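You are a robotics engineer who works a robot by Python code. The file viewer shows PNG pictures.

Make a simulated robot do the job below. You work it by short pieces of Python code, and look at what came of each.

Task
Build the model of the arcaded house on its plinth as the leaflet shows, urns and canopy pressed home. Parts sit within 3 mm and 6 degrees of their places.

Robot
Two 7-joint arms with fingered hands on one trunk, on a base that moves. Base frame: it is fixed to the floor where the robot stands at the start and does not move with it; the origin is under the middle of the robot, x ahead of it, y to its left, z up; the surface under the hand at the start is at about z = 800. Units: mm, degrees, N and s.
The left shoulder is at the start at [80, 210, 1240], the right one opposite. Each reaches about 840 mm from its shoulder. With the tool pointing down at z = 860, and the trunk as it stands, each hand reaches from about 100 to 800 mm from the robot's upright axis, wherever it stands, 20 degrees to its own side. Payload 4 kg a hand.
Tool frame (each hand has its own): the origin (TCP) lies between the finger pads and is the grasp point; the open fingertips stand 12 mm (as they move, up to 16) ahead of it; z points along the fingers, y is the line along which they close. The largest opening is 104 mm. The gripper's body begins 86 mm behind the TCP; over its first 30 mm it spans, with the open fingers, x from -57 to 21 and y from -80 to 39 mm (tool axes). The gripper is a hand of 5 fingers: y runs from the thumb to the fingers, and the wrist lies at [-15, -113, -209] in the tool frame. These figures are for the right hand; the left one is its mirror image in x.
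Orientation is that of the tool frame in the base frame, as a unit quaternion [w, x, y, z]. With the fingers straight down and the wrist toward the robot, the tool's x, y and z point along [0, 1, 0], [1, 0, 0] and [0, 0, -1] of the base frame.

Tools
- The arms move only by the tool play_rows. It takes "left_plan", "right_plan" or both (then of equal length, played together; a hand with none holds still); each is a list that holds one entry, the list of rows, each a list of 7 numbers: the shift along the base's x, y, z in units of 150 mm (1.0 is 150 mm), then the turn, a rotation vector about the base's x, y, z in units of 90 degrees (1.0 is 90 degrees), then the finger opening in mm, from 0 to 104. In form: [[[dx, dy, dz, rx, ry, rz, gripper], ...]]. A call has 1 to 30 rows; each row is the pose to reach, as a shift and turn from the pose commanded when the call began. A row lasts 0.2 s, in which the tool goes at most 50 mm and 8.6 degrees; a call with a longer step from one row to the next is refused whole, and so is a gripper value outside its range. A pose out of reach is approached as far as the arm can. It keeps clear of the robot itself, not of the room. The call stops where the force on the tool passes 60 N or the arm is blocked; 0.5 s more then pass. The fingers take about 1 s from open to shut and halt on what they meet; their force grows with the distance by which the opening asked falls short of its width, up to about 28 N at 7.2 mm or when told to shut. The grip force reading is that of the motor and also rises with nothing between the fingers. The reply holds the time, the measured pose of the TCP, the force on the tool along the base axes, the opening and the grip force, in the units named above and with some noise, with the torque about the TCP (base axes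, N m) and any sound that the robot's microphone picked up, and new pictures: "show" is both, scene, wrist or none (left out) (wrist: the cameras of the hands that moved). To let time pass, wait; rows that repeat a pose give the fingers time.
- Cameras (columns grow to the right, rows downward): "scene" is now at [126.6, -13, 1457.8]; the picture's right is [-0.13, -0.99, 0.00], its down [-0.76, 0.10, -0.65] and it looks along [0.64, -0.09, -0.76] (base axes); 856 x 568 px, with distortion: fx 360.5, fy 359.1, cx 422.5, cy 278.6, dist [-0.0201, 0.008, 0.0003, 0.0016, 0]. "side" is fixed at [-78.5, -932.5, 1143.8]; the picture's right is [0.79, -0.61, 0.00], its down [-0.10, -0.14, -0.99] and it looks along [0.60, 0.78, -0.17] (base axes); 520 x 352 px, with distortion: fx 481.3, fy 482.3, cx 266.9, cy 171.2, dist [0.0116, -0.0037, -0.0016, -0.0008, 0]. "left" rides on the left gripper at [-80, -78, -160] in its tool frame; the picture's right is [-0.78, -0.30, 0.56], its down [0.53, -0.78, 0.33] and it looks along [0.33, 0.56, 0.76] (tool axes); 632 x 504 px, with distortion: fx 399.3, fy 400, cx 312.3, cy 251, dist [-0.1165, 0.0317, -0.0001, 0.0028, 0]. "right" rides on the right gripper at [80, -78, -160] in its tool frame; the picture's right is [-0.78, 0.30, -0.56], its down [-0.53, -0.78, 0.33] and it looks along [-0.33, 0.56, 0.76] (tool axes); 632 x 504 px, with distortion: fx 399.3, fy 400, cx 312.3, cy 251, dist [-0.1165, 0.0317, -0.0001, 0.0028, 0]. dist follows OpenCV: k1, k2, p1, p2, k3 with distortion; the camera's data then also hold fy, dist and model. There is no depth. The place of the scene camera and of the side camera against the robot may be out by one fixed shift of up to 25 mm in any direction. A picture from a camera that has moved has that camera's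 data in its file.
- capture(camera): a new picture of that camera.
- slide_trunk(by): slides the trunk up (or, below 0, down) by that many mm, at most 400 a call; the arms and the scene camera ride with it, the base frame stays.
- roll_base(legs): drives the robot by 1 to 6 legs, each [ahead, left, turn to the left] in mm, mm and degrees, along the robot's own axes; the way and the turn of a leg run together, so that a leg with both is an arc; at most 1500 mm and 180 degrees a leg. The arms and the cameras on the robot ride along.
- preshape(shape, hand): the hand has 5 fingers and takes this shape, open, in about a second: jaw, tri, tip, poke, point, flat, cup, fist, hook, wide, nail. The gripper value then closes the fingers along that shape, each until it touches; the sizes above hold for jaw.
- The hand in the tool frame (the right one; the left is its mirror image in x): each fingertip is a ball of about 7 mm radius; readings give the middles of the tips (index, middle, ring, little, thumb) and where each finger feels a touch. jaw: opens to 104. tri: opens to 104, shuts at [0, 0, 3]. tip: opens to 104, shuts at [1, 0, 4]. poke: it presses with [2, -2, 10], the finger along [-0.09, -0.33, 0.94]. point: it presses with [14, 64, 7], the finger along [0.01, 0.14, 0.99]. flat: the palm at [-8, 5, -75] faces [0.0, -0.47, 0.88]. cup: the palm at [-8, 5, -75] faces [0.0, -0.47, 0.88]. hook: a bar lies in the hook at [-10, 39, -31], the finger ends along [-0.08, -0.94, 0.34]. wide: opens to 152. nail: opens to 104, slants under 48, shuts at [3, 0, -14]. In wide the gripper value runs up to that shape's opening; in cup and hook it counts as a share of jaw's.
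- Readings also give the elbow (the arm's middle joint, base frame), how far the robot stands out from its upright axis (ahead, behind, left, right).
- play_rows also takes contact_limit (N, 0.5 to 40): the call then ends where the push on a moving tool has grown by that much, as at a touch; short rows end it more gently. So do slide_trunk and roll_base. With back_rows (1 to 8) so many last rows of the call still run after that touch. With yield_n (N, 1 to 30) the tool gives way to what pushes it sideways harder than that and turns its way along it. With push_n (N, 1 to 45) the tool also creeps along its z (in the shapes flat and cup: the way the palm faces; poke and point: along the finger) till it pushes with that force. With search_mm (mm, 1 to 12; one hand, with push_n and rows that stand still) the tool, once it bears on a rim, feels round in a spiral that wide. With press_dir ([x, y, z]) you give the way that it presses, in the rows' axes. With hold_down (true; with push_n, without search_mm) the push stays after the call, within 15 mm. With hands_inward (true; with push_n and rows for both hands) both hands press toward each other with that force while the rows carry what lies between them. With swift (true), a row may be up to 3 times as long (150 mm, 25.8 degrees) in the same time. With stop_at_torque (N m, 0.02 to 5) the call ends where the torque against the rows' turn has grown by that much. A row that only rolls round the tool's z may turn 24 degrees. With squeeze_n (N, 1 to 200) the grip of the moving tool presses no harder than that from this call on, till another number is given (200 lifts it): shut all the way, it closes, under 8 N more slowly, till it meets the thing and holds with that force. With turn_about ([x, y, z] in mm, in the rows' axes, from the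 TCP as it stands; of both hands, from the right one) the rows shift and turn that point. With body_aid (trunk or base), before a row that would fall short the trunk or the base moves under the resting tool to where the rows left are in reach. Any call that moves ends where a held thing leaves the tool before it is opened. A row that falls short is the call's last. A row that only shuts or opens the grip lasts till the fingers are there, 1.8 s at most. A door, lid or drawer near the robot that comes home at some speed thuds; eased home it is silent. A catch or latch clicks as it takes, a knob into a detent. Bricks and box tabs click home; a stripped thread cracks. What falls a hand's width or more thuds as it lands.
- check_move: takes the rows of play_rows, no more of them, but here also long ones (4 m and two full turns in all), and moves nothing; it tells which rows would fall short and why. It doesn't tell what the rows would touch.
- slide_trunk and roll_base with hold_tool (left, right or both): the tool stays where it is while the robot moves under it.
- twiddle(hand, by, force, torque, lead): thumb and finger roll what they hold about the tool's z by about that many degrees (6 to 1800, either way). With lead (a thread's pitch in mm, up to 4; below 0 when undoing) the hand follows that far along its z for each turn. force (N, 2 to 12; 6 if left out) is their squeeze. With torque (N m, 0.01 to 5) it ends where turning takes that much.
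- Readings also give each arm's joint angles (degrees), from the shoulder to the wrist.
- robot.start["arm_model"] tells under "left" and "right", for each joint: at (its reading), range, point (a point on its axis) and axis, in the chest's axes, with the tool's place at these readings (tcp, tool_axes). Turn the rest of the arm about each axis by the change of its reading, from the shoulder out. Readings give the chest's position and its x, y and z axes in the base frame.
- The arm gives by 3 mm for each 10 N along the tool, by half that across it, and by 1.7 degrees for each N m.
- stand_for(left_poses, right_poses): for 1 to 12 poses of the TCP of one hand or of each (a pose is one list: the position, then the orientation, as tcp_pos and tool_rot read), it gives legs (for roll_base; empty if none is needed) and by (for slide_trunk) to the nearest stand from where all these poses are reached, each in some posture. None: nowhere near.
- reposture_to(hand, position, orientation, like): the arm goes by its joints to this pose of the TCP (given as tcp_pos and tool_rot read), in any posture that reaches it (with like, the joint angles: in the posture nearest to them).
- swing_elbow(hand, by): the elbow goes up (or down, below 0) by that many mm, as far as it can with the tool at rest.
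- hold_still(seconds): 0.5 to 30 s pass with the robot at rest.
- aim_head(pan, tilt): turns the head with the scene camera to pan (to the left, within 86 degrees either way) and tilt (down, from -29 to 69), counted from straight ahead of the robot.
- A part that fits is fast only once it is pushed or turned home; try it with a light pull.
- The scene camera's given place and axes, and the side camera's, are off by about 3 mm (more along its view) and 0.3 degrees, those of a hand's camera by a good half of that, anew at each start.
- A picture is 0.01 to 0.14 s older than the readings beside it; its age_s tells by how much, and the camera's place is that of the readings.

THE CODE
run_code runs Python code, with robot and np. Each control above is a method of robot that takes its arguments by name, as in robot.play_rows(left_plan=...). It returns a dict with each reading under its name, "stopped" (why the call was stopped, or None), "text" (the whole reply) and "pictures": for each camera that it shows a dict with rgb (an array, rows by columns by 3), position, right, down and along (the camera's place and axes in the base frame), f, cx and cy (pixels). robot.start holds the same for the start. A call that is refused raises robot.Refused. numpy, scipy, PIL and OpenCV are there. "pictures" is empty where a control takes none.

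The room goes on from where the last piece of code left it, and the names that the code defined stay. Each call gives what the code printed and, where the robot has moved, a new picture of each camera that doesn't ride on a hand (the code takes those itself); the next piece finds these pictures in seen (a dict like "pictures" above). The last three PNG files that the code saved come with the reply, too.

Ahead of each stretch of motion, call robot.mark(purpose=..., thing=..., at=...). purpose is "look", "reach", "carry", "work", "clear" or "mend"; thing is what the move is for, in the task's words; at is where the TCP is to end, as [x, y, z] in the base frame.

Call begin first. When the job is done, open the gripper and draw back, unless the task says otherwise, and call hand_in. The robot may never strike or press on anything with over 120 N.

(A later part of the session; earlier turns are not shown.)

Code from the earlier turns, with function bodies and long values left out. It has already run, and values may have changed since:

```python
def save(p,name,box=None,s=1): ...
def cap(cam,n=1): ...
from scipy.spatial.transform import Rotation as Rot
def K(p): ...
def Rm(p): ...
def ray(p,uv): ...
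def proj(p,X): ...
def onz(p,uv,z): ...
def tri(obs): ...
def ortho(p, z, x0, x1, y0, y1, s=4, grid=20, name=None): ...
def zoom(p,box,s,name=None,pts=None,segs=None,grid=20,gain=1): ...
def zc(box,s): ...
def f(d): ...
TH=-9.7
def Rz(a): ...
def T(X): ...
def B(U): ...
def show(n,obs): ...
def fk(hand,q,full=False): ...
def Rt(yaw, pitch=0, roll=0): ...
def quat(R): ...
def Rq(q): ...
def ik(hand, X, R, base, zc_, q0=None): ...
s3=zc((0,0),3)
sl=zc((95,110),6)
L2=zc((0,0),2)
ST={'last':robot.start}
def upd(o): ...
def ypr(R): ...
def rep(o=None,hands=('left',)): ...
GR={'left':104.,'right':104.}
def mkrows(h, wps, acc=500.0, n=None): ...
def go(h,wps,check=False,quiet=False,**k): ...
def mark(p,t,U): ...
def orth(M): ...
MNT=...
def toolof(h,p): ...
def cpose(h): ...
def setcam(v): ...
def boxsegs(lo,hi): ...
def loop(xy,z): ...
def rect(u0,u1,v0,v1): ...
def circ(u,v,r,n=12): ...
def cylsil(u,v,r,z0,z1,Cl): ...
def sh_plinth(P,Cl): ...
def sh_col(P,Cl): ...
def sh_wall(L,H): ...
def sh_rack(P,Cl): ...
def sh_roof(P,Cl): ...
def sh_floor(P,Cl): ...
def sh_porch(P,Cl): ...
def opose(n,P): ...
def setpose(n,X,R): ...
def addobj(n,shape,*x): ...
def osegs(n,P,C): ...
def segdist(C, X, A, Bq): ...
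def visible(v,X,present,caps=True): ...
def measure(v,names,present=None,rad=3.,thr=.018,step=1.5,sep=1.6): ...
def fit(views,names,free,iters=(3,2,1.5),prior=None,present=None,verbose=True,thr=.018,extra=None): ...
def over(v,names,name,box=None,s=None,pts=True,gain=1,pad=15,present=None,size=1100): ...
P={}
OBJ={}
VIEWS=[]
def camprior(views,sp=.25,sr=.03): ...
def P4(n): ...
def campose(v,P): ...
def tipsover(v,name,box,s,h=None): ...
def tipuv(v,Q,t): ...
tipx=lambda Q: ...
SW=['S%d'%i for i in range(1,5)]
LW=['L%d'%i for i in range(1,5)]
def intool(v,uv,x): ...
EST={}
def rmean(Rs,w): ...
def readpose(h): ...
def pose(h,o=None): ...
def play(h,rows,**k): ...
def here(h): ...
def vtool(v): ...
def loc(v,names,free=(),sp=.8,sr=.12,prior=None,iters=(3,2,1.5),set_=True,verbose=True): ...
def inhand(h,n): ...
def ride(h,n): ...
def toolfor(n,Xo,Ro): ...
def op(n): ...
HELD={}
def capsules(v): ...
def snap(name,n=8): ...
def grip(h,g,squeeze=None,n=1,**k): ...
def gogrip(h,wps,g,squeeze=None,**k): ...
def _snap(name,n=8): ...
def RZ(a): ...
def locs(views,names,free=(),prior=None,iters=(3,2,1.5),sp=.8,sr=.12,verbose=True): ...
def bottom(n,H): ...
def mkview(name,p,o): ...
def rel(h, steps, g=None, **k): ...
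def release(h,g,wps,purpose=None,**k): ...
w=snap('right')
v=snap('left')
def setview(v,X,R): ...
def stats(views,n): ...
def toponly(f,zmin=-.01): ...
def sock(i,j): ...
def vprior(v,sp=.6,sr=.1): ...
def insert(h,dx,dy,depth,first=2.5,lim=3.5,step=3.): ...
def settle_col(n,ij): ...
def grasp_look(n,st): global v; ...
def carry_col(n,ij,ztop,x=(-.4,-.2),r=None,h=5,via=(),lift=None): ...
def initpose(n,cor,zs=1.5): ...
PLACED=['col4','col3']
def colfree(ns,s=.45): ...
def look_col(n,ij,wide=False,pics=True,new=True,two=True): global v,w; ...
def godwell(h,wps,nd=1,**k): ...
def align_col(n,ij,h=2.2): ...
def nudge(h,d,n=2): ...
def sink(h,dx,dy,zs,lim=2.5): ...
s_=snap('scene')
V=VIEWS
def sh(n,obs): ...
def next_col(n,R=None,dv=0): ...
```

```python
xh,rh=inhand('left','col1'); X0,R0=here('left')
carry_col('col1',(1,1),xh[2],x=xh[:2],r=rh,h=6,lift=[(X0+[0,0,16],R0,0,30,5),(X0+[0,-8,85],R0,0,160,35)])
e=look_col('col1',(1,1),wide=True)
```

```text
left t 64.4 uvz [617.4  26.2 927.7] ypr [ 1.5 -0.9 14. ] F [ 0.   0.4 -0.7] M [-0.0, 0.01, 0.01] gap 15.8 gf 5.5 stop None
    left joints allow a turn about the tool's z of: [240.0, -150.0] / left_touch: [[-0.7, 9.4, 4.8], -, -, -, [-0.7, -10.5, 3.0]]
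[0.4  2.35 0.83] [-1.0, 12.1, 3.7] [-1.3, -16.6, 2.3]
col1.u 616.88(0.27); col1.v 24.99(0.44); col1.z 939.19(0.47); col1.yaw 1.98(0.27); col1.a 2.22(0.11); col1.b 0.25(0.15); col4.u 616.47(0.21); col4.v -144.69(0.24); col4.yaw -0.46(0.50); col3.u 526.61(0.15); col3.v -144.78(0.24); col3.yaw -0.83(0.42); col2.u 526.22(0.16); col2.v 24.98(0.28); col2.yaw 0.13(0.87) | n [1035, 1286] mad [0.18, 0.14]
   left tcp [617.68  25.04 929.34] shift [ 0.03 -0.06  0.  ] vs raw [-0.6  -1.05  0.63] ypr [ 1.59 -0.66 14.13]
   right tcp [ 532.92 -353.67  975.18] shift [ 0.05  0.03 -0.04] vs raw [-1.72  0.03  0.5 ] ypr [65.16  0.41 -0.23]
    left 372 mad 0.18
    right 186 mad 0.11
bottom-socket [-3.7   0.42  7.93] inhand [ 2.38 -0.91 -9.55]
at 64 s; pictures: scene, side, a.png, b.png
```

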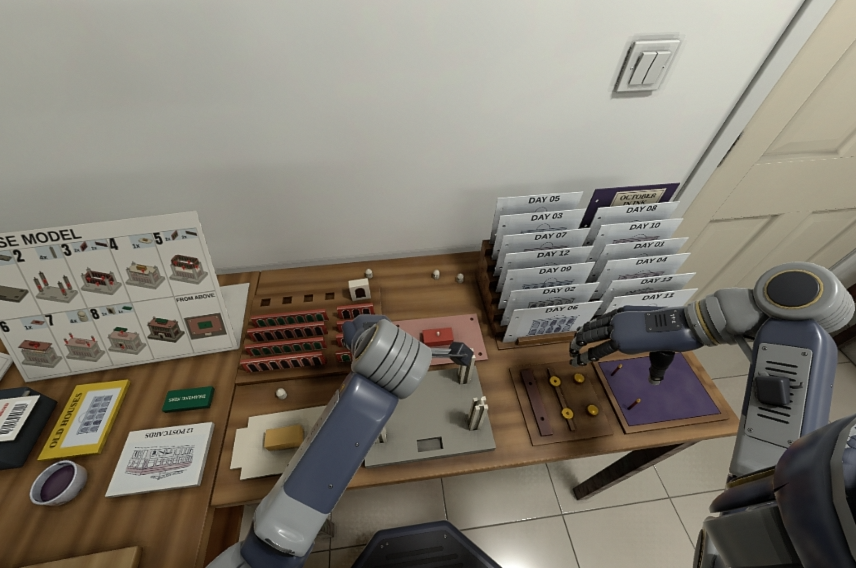

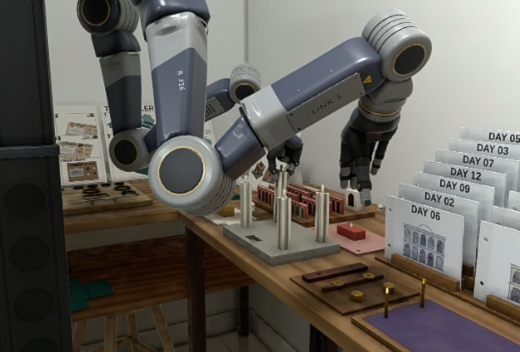

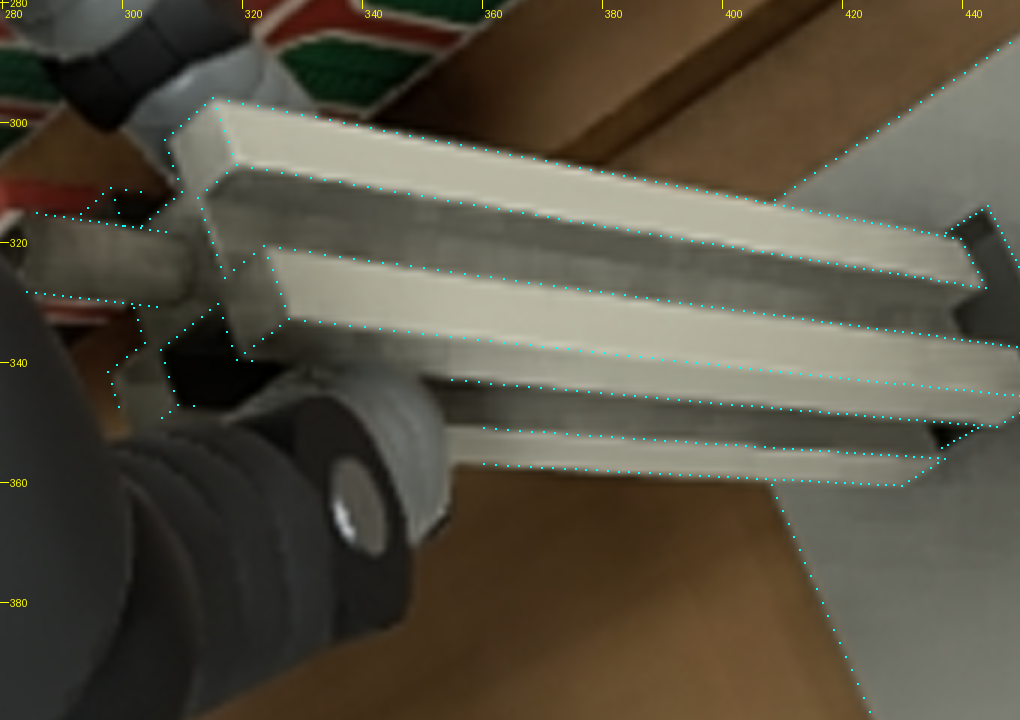

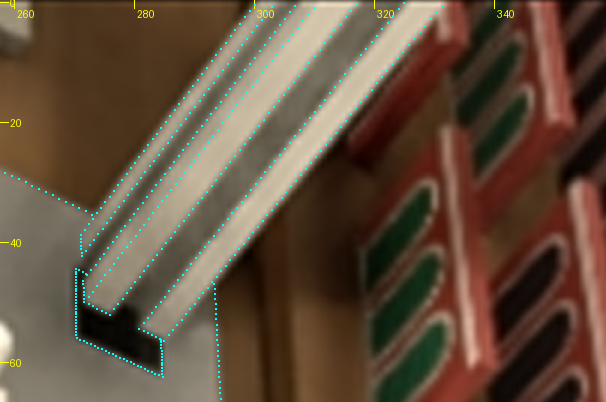

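```python
def align_col(n,ij,h=2.2,nd=2):
    Xt,Rt_=toolfor(n,sock(*ij)+[0,0,P['cH']+h],Rz(P['plinth.yaw'])); godwell('left',[(Xt,Rt_,0,18)],nd=nd); ride('left',n); print('target',Xt,ypr(Rt_))
align_col('col1',(1,1),2.5); e=look_col('col1',(1,1),pics=False); over(v,['col1','plinth'],'a.png',box=(380,290,480,380),s=9)
```

```text
left t 65.8 uvz [618.   24.9 923.8] ypr [-0.5  1.5 14.2] F [ 0.3  0.2 -0.4] M [0.01, 0.01, 0.03] gap 15.8 gf 5.3 stop None
    left joints allow a turn about the tool's z of: [240.0, -160.0] / left_mean force: [0.22, 0.37, 0.19] / left_touch: [[-1.0, 9.4, 3.4], -, -, -, [-0.5, -10.6, 3.0]]
target [617.4   24.88 924.03] [-0.42  1.56 13.9 ]
col1.u 616.84(0.28); col1.v 24.84(0.42); col1.z 933.42(0.44); col1.yaw -0.16(0.27); col1.a -0.02(0.11); col1.b 0.18(0.14); col4.u 616.47(0.21); col4.v -144.69(0.24); col4.yaw -0.46(0.50); col3.u 526.61(0.15); col3.v -144.79(0.24); col3.yaw -0.79(0.41); col2.u 526.34(0.17); col2.v 25.08(0.35); col2.yaw 0.07(0.92) | n [967, 1311] mad [0.18, 0.15]
   left tcp [618.02  24.85 923.6 ] shift [ 0.06 -0.04  0.04] vs raw [-0.47  0.27 -0.4 ] ypr [-0.46  1.63 14.1 ]
   right tcp [ 532.89 -353.69  975.12] shift [ 0.02  0.05 -0.04] vs raw [-1.76  0.06  0.39] ypr [65.15  0.41 -0.24]
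    left 374 mad 0.19
    right 203 mad 0.13
bottom-socket [0.66 0.29 2.08] inhand [ 2.39 -0.9  -9.55]
at 66 s; pictures: scene, side, a.png
```

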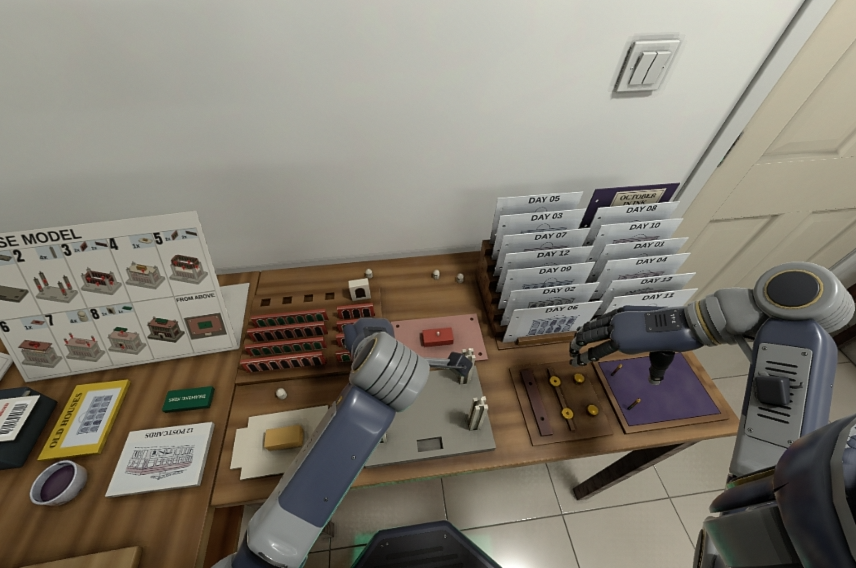

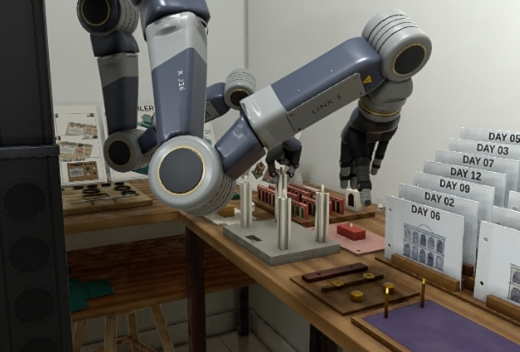

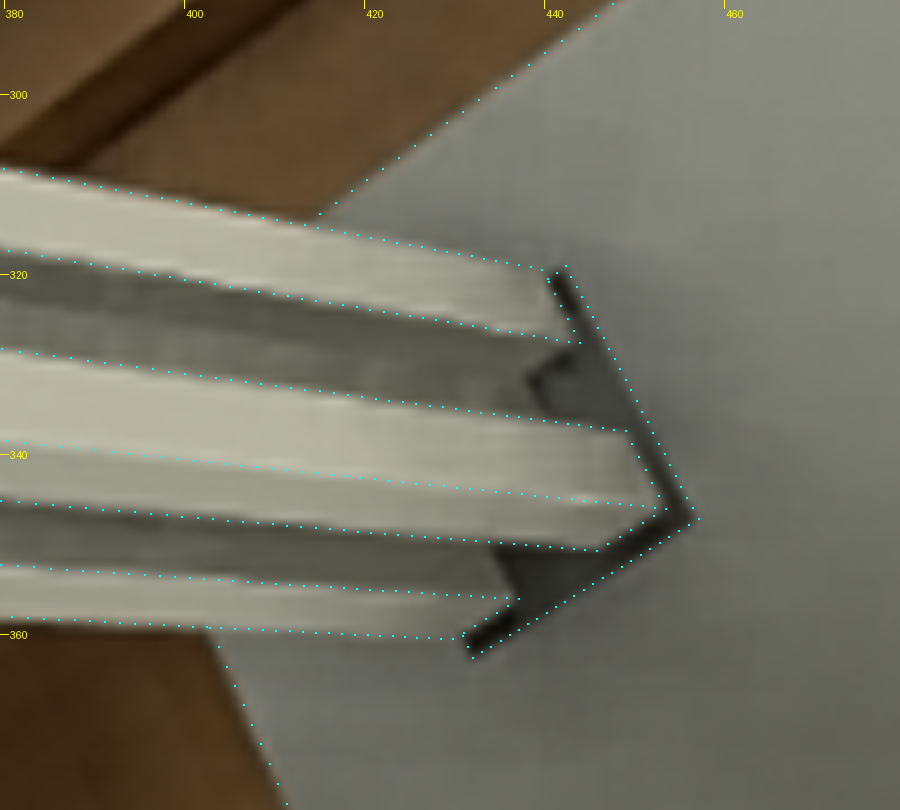

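```python
o=sink('left',-.65,-.3,[.2,1,2,3.2,5,7.5,10,12]); ride('left','col1'); e=look_col('col1',(1,1),pics=False); over(v,['col1','plinth'],'a.png',box=(380,290,480,380),s=9)
```

```text
left t 67.8 uvz [616.9  25.9 912.2] ypr [-0.5  1.5 14.2] F [0.4 0.5 0.2] M [-0.0, 0.01, -0.01] gap 15.8 gf 5.6 stop None
    left joints allow a turn about the tool's z of: [240.0, -150.0] / left_touch: [[-1.4, 8.4, 4.0], -, -, -, [-0.8, -11.9, 2.8]]
col1.u 615.43(0.31); col1.v 25.24(0.44); col1.z 921.63(0.49); col1.yaw -0.22(0.28); col1.a -0.07(0.25); col1.b -0.14(0.37); col4.u 616.75(0.12); col4.v -144.13(0.10); col4.yaw 0.15(0.41); col3.u 526.60(0.14); col3.v -144.72(0.24); col3.yaw -0.80(0.41); col2.u 526.35(0.17); col2.v 25.10(0.35); col2.yaw 0.08(0.92) | n [975, 1317] mad [0.19, 0.15]
   left tcp [616.49  25.01 912.21] shift [ 0.03 -0.04  0.  ] vs raw [-0.12 -0.41  0.27] ypr [-0.45  1.65 14.15]
   right tcp [ 532.85 -353.57  975.24] shift [ 0.06  0.02 -0.05] vs raw [-1.75  0.14  0.46] ypr [65.16  0.4  -0.24]
    left 338 mad 0.19
    right 207 mad 0.12
bottom-socket [-0.66  0.06 -9.71] inhand [ 2.52 -0.78 -9.11]
at 68 s; pictures: scene, side, a.png
```

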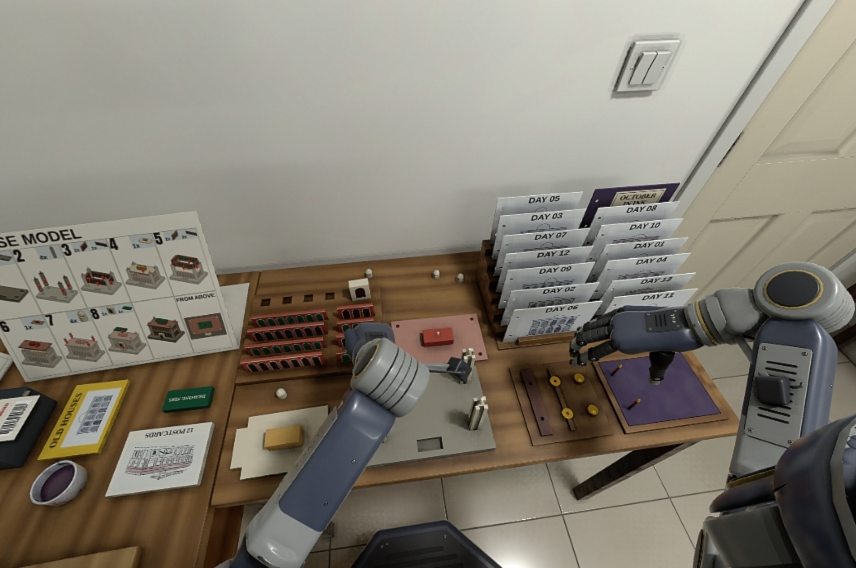

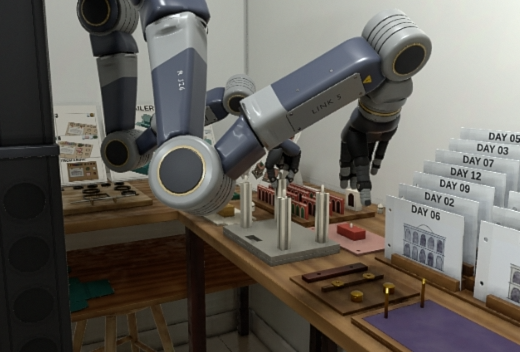

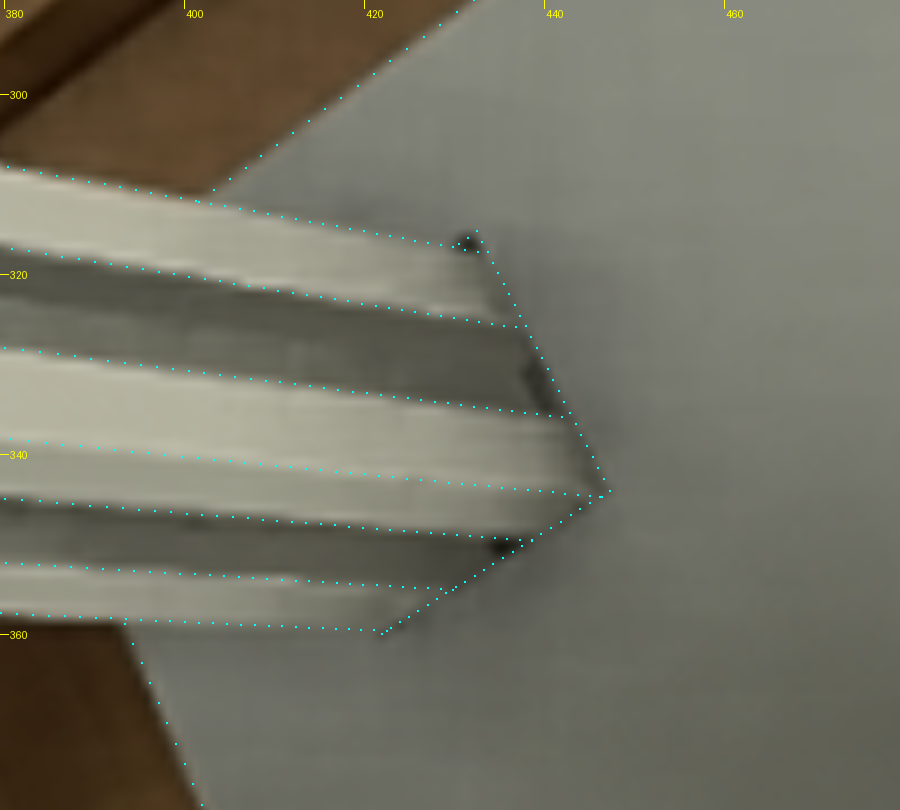

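```python
def fake(h,X,R):
    p=dict(w if h=='right' else v); Rr=Rz(-TH)@R; p['position']=np.array(X,float)+Rr@MNT[h][0]; p['right'],p['down'],p['along']=MNT[h][1]@Rr.T; return p
pts=np.array([sock(i,j)+[0,0,z] for z in (102,155) for i in (-1,1) for j in (-1,1)]+[sock(-1,-1),sock(1,-1)])
b=ST['last']['robot x, y, heading']
for X,R in (([533,-353,975],Rt(65)),([545,-340,965],Rt(75,18)),([560,-335,960],Rt(80,22)),([560,-320,950],Rt(75,25))):
    p=fake('right',X,R); print(X,p['position'],np.round(proj(p,pts)).astype(int).tolist(),ik('right',B(X),R,b,1288,ST['last']['right_joint angles'])[1:])
```

```text
[533, -353, 975] [ 427.53 -389.88 1135.  ] [[247, 71], [250, -54], [338, 109], [325, -11], [281, 20], [277, -105], [378, 71], [355, -52], [201, 141], [281, 165]] (np.float64(0.010610435115610353), np.float64(9.627084711690841))
[545, -340, 965] [ 435.73 -438.71 1093.07] [[237, 140], [243, 58], [319, 186], [304, 99], [272, 92], [269, 19], [356, 148], [332, 66], [184, 214], [260, 246]] (np.float64(0.0017793113240035545), np.float64(9.586070544385706))
[560, -335, 960] [ 458.25 -451.36 1079.13] [[233, 151], [245, 81], [315, 202], [305, 123], [269, 103], [272, 44], [353, 162], [332, 91], [178, 227], [255, 265]] (np.float64(0.003740865889396073), np.float64(8.62995480932662))
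[560, -320, 950] [ 446.93 -432.89 1062.05] [[215, 152], [218, 77], [302, 201], [282, 119], [253, 99], [245, 36], [341, 158], [309, 84], [158, 235], [241, 270]] (np.float64(0.009456174463945059), np.float64(12.341779187580983))
at 68 s; pictures: none, as the robot has not moved
```

```python
def play2(rl,rr,**k):
    n=max(len(rl),len(rr)); pad=lambda r:np.vstack([r]+[r[-1]]*(n-len(r))); R={'left':pad(rl),'right':pad(rr)}; P0={h:pose(h) for h in R}
    o=upd(robot.play_rows(left_plan=[R['left'].tolist()],right_plan=[R['right'].tolist()],**k))
    for h in R:
        GR[h]=float(R[h][-1,6]); Xm,Rm_=readpose(h); Xp=P0[h][0]+R[h][-1,:3]*150; Rp=Rot.from_rotvec(R[h][-1,3:6]*np.pi/2).as_matrix()@P0[h][1]
        EST[h]=(Xm,Rm_) if o['stopped'] or np.linalg.norm(Xm-Xp)>3.5 else ((Xp+Xm)/2,rmean([Rp,Rm_],[1,1]))
    rep(o,('left','right')); return o
def sh_wall(L,H):
    def f(P,Cl):
        lo,hi=(-P['wt']/2,-P[L]/2,-P[H]),(P['wt']/2,P[L]/2,0); S=boxsegs(lo,hi)
        S+=[((s*P['wt']/2,-P[L]/2,-P['wstr']),(s*P['wt']/2,P[L]/2,-P['wstr'])) for s in (-1,1)]
        return S,[(lo,hi)]
    return f
P['wstr']=2.6
for i in range(4):
    OBJ['S%d'%(i+1)]=sh_wall('wS','wH2' if i%2==0 else 'wH1'); OBJ['L%d'%(i+1)]=sh_wall('wL','wH1' if i%2==0 else 'wH2')
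P['col1.a']=P['col1.b']=0; P['col1.z']=921.4; HELD.pop('col1'); PLACED.append('col1')
X0,R0=here('left'); mark('clear','column',X0+[0,0,50])
play('left',[[0,0,0,0,0,0,36]])
mark('reach','short ground floor wall',[727.4,49.5,851])
rl=mkrows('left',[(X0+[0,0,58],R0,40,130,22),([690,42,965],Rt(0),50,200,25),([727.4,49.5,900],Rt(0),60,160)])
rr=mkrows('right',[([545,-335,965],Rt(72,14),104,120)],n=len(rl))
play2(rl,rr)
o=upd(robot.preshape(shape='tri',hand='left')); GR['left']=104.; rep(o); print(o['left_fingertips'])
v=snap('left'); w=snap('right'); save(v,'a.png',s=2); save(w,'b.png',s=2)
```

```text
left t 71.4 uvz [727.   53.2 901.8] ypr [ 0.3 -0.   0. ] F [-0.2  0.3  0.3] M [-0.03, 0.02, 0.02] gap 62.0 gf 0.1 stop None
right t 71.4 uvz [ 546.1 -335.2  964.8] ypr [72.2 14.  -0.1] F [-0.   0.6  0.4] M [-0.01, -0.0, 0.0] gap 103.5 gf 0.0 stop None
    left joints allow a turn about the tool's z of: [160.0, -140.0] / right joints allow a turn about the tool's z of: [140.0, -120.0]
left t 72.3 uvz [726.7  53.  902. ] ypr [0.2 0.2 0. ] F [ 0.8 -0.9  0.8] M [-0.01, -0.01, 0.0] gap 100.7 gf 0.0 stop None
[[-9.0, 57.9, 2.8], [8.6, 55.6, 3.9], [25.1, -7.0, -54.8], [36.7, -8.6, -62.5], [-0.3, -59.0, 2.6]]
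at 72 s; pictures: scene, side, a.png, b.png
```

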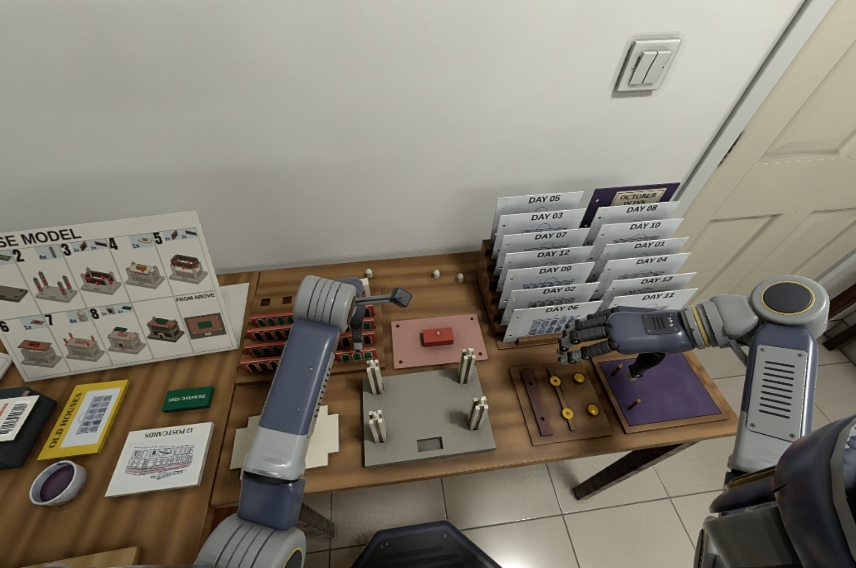

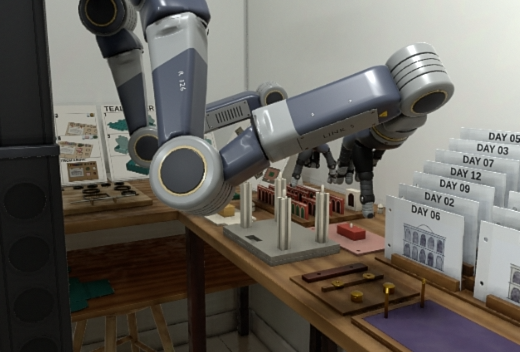

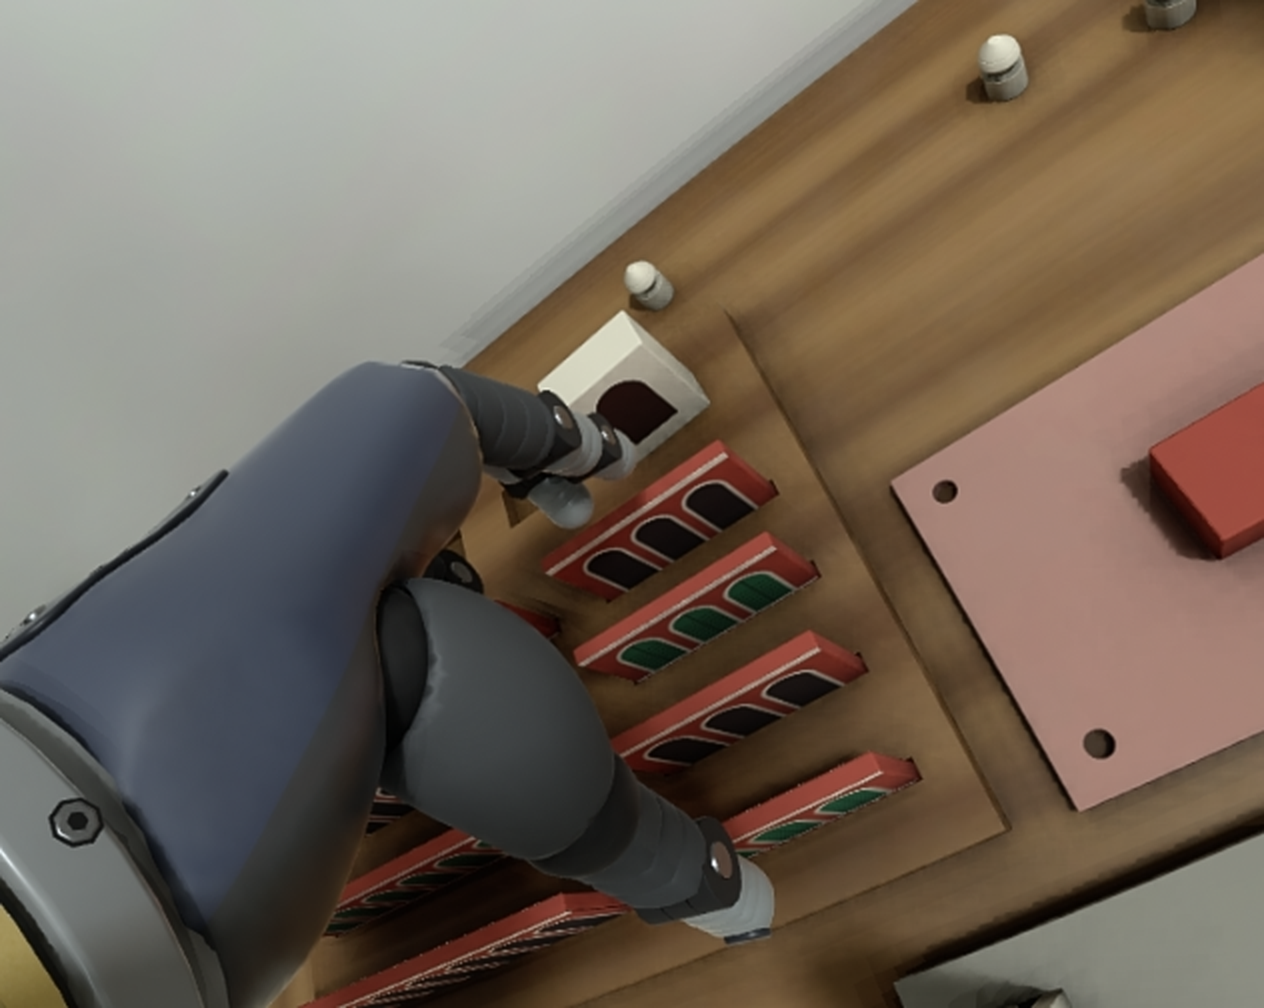

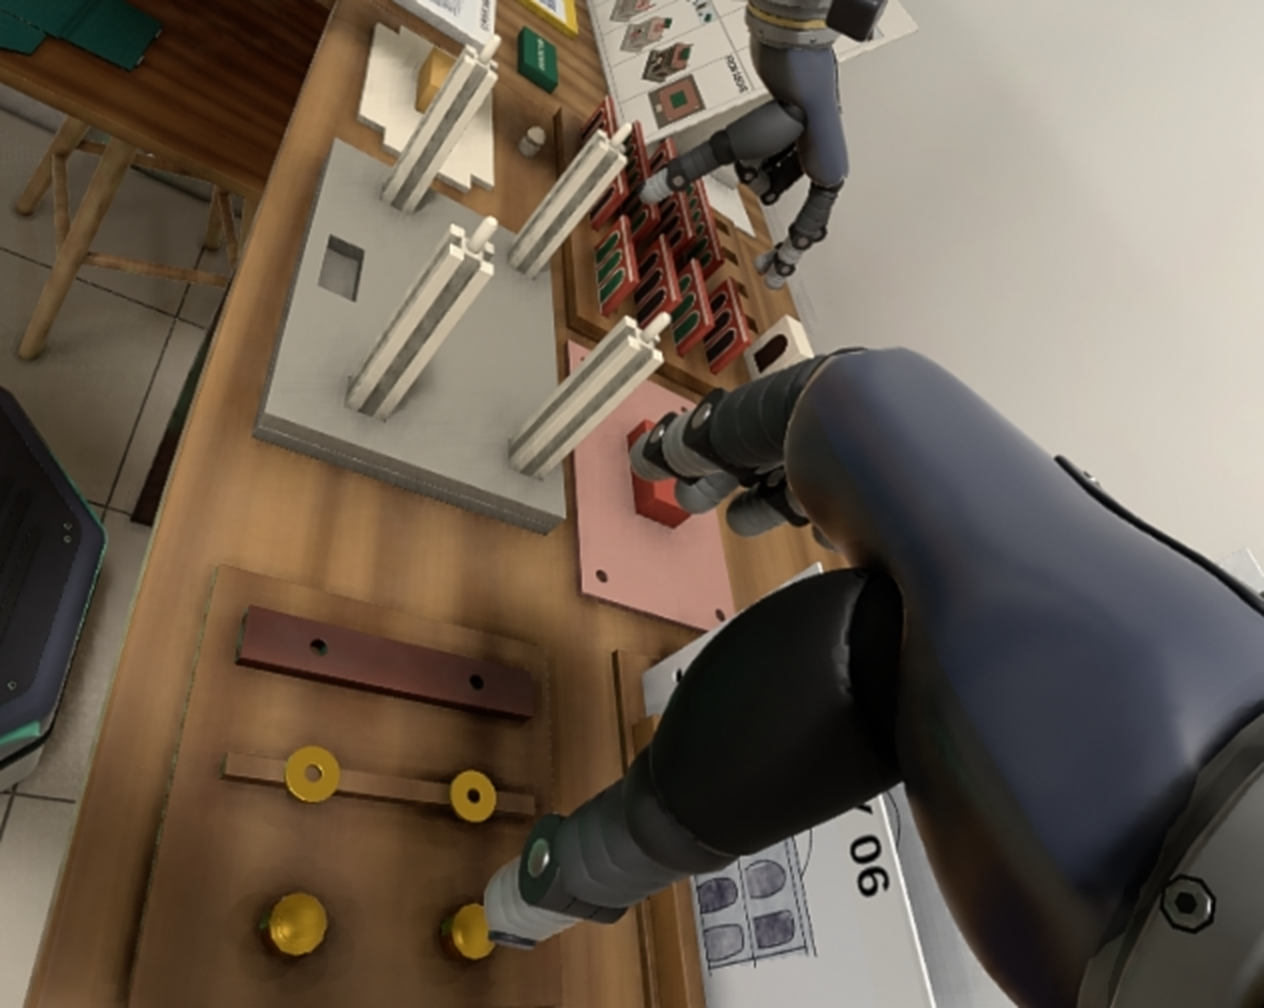

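```python
v=snap('left',16); w=snap('right',16); s_=snap('scene',12)
fr,pr=colfree(PLACED)
locs([v,w,s_],['plinth','roof','rack','porch','floor']+PLACED,free=fr,prior=pr,iters=(4,3,2,1.5),sp=.7,sr=.1)
oldv=[VIEWS[i] for i in (0,1,3,4,12,13)]
for x in oldv: x['present']=['plinth','roof','rack','porch','floor']+SW+LW
fit([v]+oldv,SW+LW,sum([P4(n) for n in SW+LW],[])+['wL','wS','wt','wstr'],iters=(2,1.5,1.2))
over(v,SW+LW+['roof','porch','rack'],'a.png',box=(250,140,560,504),s=3.5); over(w,PLACED+['plinth'],'b.png',box=(120,10,350,275),s=4.5)
```

```text
col4.u 616.54(0.15); col4.v -144.58(0.19); col4.yaw -0.56(0.49); col3.u 526.64(0.11); col3.v -144.80(0.18); col3.yaw -0.65(0.39); col2.u 526.20(0.14); col2.v 24.73(0.24); col2.yaw -0.17(0.72); col1.u 615.90(0.12); col1.v 25.67(0.18); col1.yaw -0.07(0.50) | n [418, 1634, 751] mad [0.2, 0.14, 0.16]
   left tcp [727.78  52.52 900.75] shift [0.36 1.49 0.18] vs raw [ 0.83 -0.12 -0.09] ypr [0.25 0.15 0.02]
   right tcp [ 545.48 -335.31  964.86] shift [ 0.07 -0.25 -0.13] vs raw [-0.27 -0.49 -0.13] ypr [72.08 13.96 -0.16]
n 4296 mad 0.11 S1.u 691.25(0.08); S1.v 64.79(0.10); S1.z 850.07(0.14); S1.yaw -0.09(0.10); S2.u 727.10(0.07); S2.v 64.76(0.09); S2.z 854.04(0.13); S2.yaw -0.07(0.08); S3.u 763.04(0.05); S3.v 64.74(0.08); S3.z 850.19(0.09); S3.yaw -0.05(0.09); S4.u 799.40(0.07); S4.v 64.73(0.07); S4.z 853.54(0.11); S4.yaw -0.10(0.10); L1.u 691.60(0.11); L1.v 209.97(0.18); L1.z 853.45(0.21); L1.yaw -0.00(0.07); L2.u 727.41(0.13); L2.v 209.74(0.19); L2.z 849.80(0.21); L2.yaw 0.02(0.07); L3.u 763.41(0.16); L3.v 209.89(0.19); L3.z 853.61(0.22); L3.yaw 0.01(0.08); L4.u 798.98(0.13); L4.v 209.35(0.17); L4.z 849.97(0.16); L4.yaw 0.09(0.08); wL 157.56(0.20); wS 77.87(0.09); wt 5.59(0.04); wstr 3.47(0.07)
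at 72 s; pictures: a.png, b.png
```

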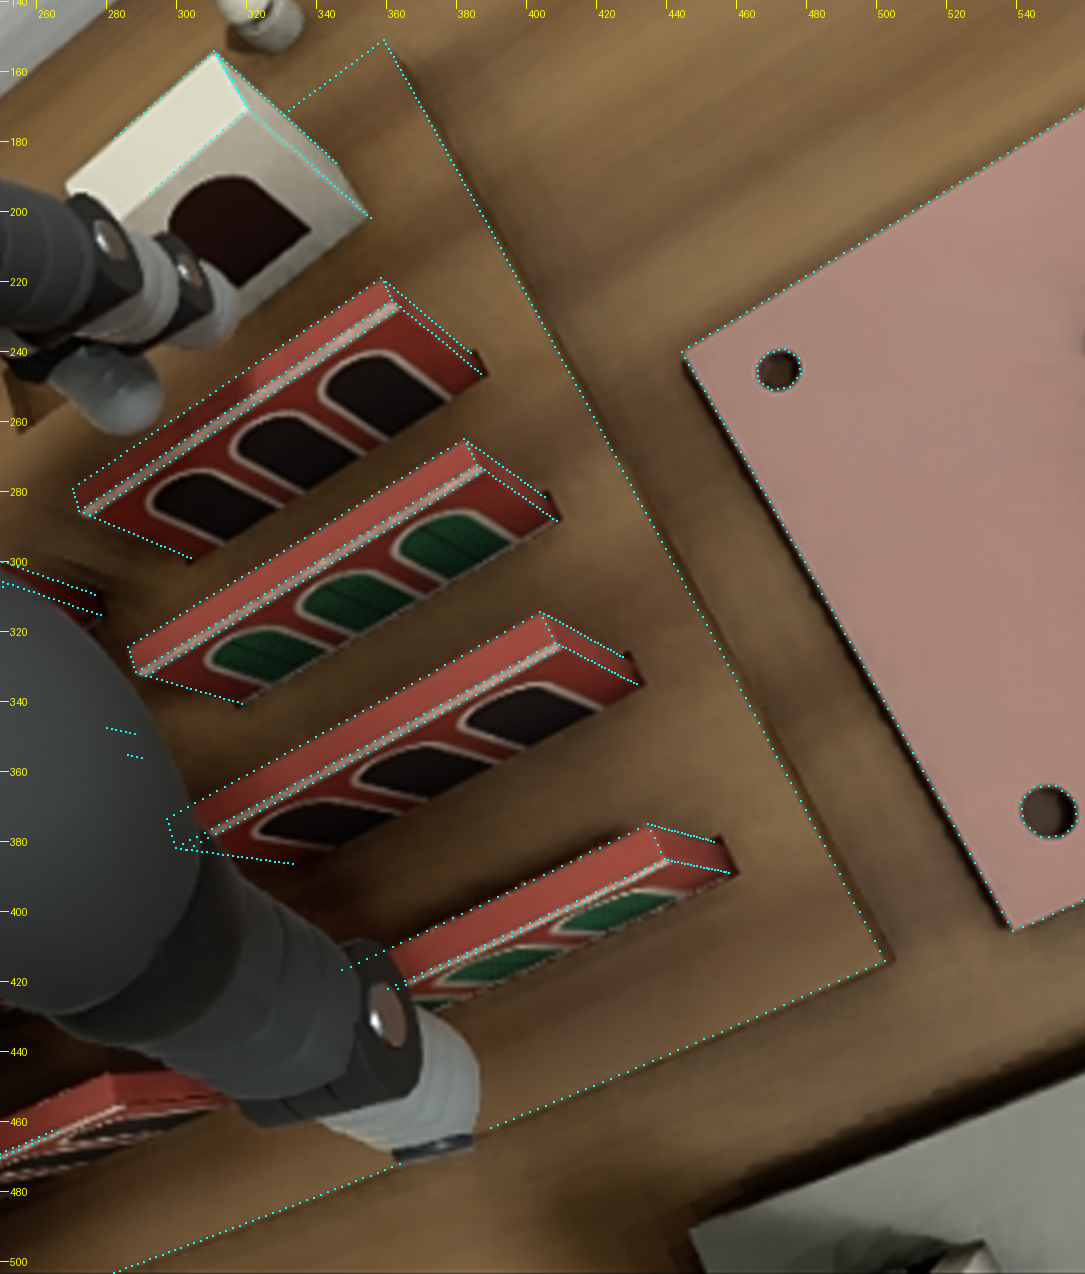

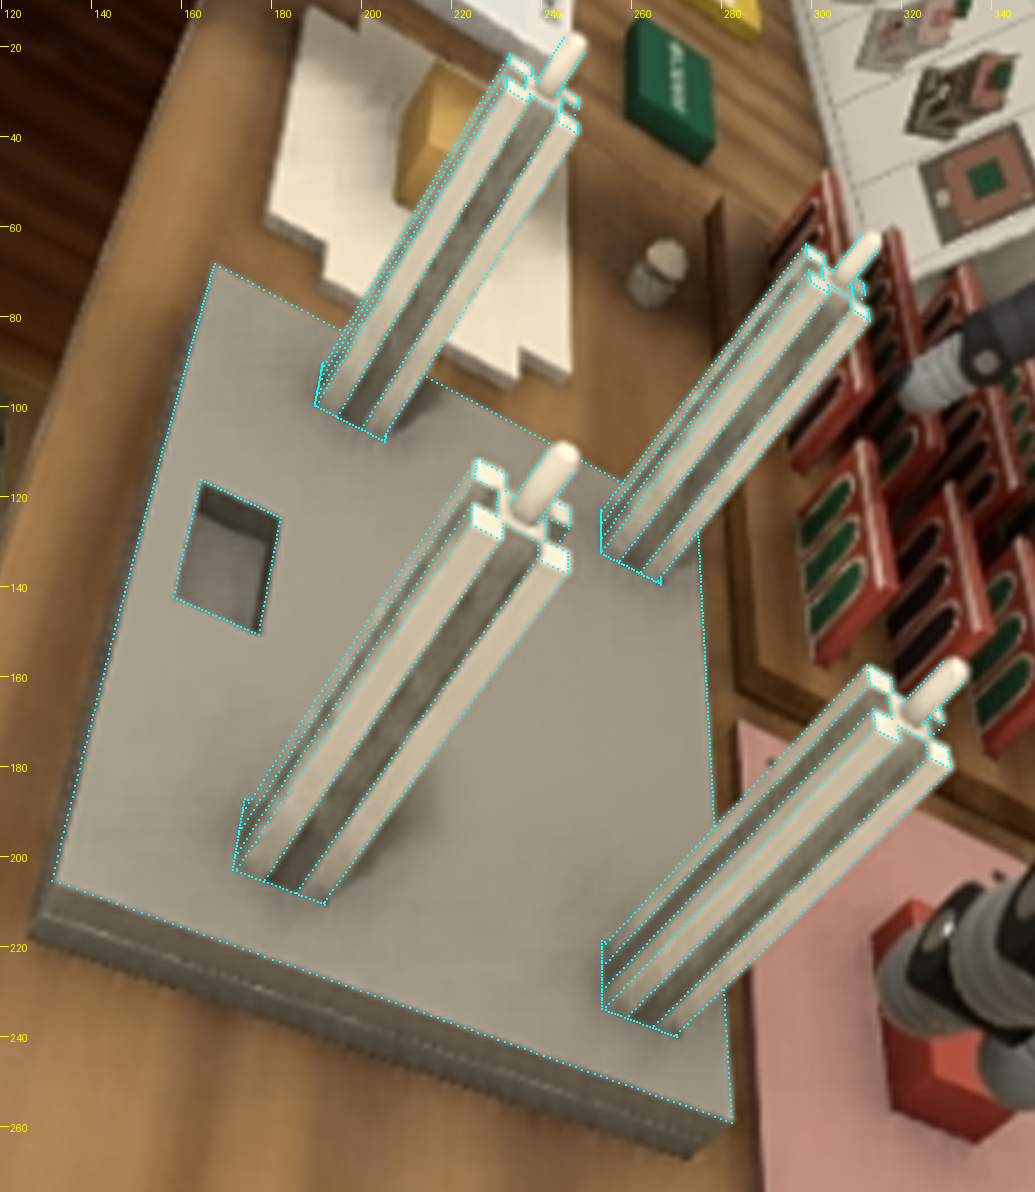

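```python
P.update(wL=157.8,wS=77.9,wt=5.7,wstr=3.4)
c=op('S2'); G=np.array([c[0]+.5,c[1]-15,c[2]-4])
mark('reach','short ground floor wall',G)
rows=mkrows('left',[(G+[0,0,28],Rt(0),22,90,3),(G,Rt(0),22,40)]); last=rows[-1].copy(); last[6]=0
o=play('left',np.vstack([rows,last,last]),squeeze_n=14); rep(o); print(o['left_fingertips'])
v=snap('left'); locs([v],['roof','rack','porch','S1','S3','S4'],iters=(4,3,2,1.5))
fit([v],['S2'],['S2'],prior={'S2.z':(854,.3),'S2.b':(0,.3)},iters=(3,2,1.5)); HELD['S2']=inhand('left','S2'); print(HELD['S2'])
over(v,SW+['roof','rack'],'a.png',box=(220,200,560,480),s=4)
```

```text
left t 76.3 uvz [726.6  47.1 848.9] ypr [-0.1 -0.1 -0.1] F [ 0.3 -1.1 -0.6] M [0.03, 0.01, 0.05] gap 0.9 gf 13.5 stop None
    left joints allow a turn about the tool's z of: [140.0, -120.0] / left_mean force: [0.35, 0.19, 0.15] / left_touch: [[-9.4, 2.5, 4.8], [7.4, 1.7, 3.5], -, -, [-1.6, -4.6, 2.3]]
[[-10.0, 5.8, 3.8], [7.1, 7.3, 3.2], [25.3, -7.5, -61.3], [35.3, -7.5, -67.9], [-0.9, -9.4, 3.4]]
 | n [576] mad [0.34]
   left tcp [727.    48.28 848.47] shift [-0.5  -1.11 -1.35] vs raw [ 0.04  1.04 -0.08] ypr [-0.12 -0.04 -0.22]
n 50 mad 0.27 S2.u 727.48(0.48); S2.v 65.86(0.25); S2.z 854.00(0.30); S2.yaw -1.98(0.88); S2.a -2.73(0.80); S2.b 0.01(0.30)
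(array([17.56,  0.44, -5.6 ]), array([[-0.03,  1.  , -0.  ],
       [ 1.  ,  0.03, -0.05],
       [-0.05, -0.  , -1.  ]]))
at 76 s; pictures: scene, side, a.png
```

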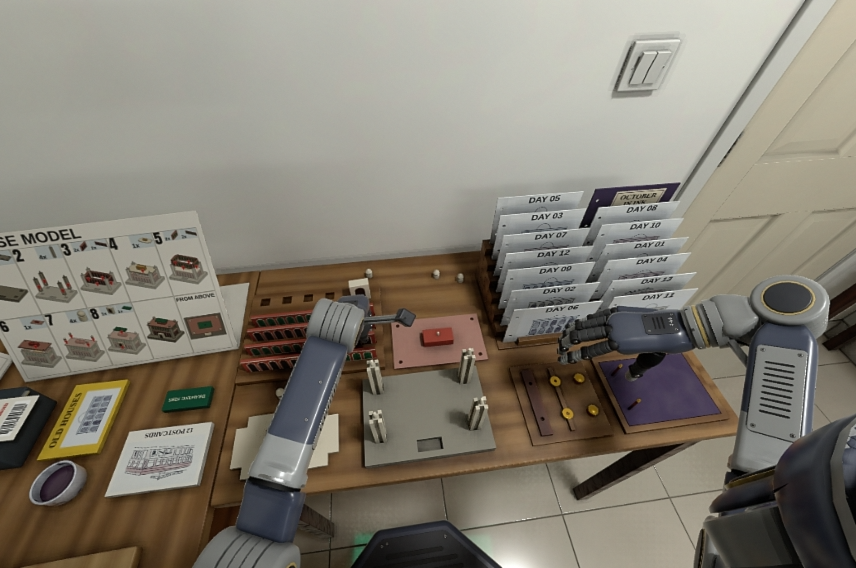

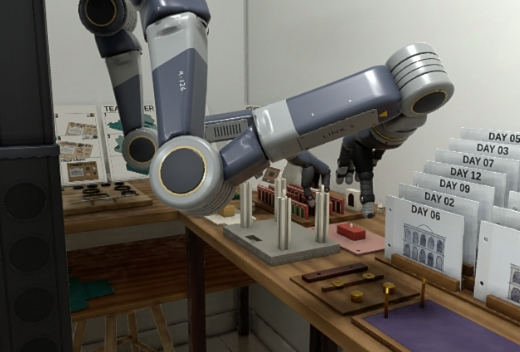

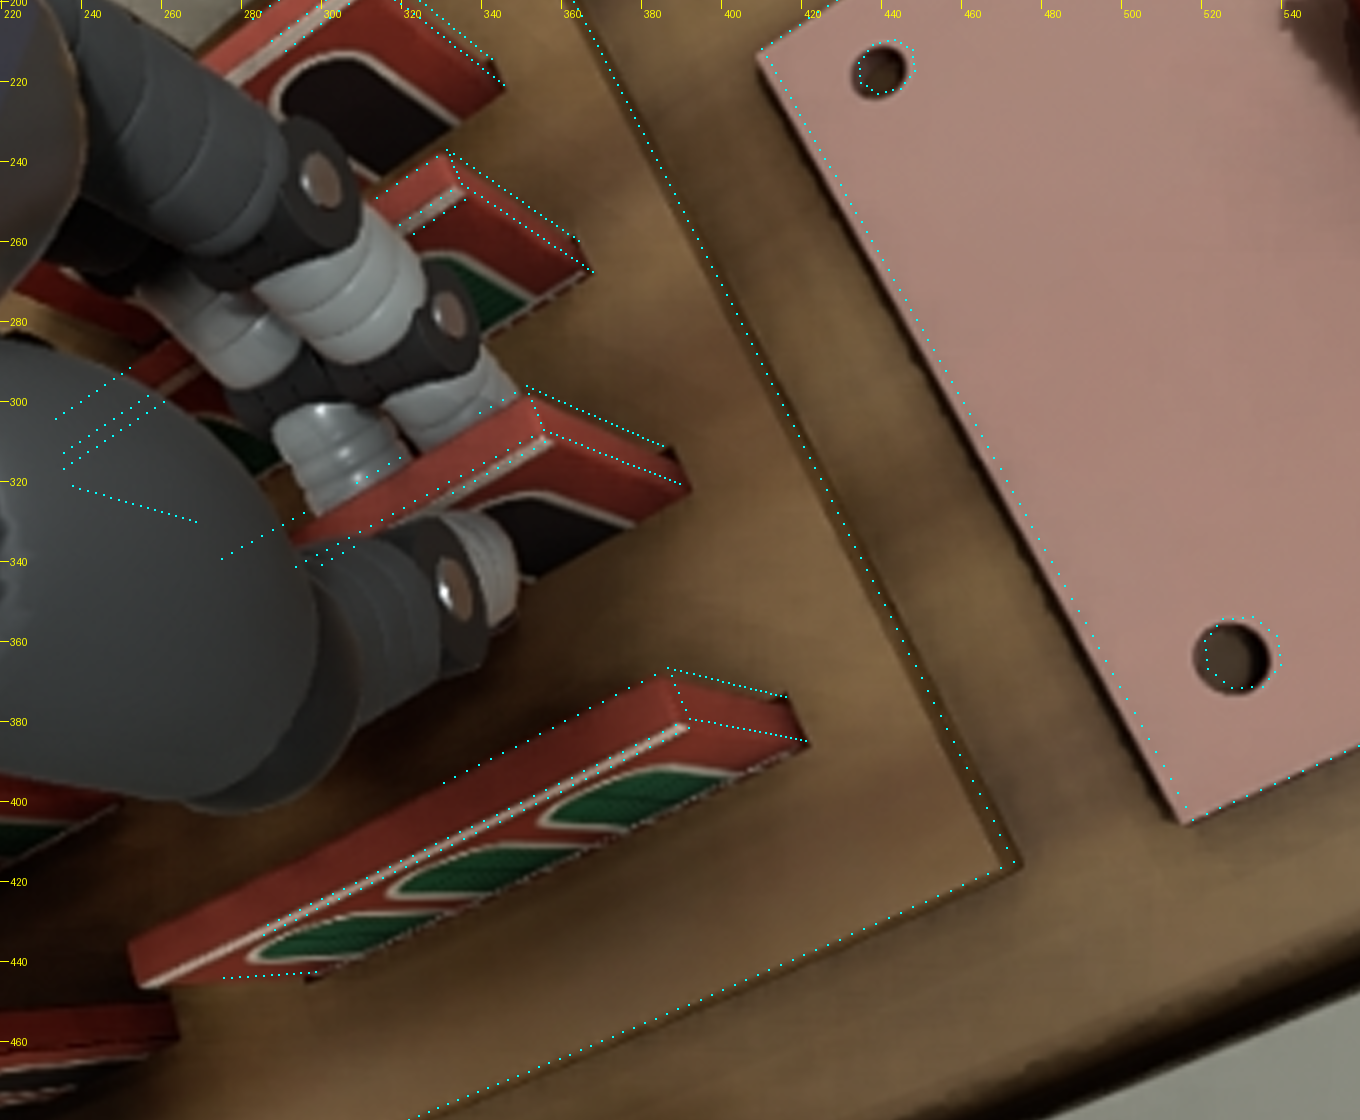

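```python
def reloc(v,names,free=(),prior=None):
    best=None; keys=[v['id']+'.c%d'%i for i in range(6)]; c0=np.array([P[k] for k in keys]); P0=dict(P)
    v['cp']=list(c0*.4)
    for st in (c0,c0*0,-c0*.7):
        P.update(P0); P.update(zip(keys,map(float,st)))
        locs([v],names,iters=(6,4,3,2,1.5),verbose=False,sp=1.,sr=.12)
        sc=sum(np.exp(-(m[4]/.4)**2)*m[3] for m in v['ms'])
        if best is None or sc>best[0]: best=(sc,dict(P))
    P.update(best[1]); locs([v],names,free=free,prior=prior,iters=(1.5,),sp=1.,sr=.12)
reloc(v,['roof','porch','S1','S3','S4'])
setpose('S2',np.array([727.1,64.76,854]),Rz(-.07))
fit([v],['S2'],['S2'],prior={'S2.z':(854,.3),'S2.b':(0,.3),'S2.yaw':(0,1)},iters=(3,2,1.5)); HELD['S2']=inhand('left','S2'); print(HELD['S2'])
over(v,SW+['roof','rack'],'a.png',box=(220,200,560,480),s=4)
```

```text
| n [656] mad [0.23]
   left tcp [727.06  46.94 848.23] shift [ 0.01 -0.01 -0.02] vs raw [ 0.1  -0.3  -0.32] ypr [-0.13  0.05 -0.24]
n 84 mad 0.14 S2.u 726.23(0.34); S2.v 65.60(0.20); S2.z 853.99(0.30); S2.yaw 0.25(0.57); S2.a -1.52(0.61); S2.b -0.01(0.30)
(array([18.63, -0.87, -5.84]), array([[ 0.01,  1.  , -0.  ],
       [ 1.  , -0.01, -0.03],
       [-0.03, -0.  , -1.  ]]))
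at 76 s; pictures: a.png
```

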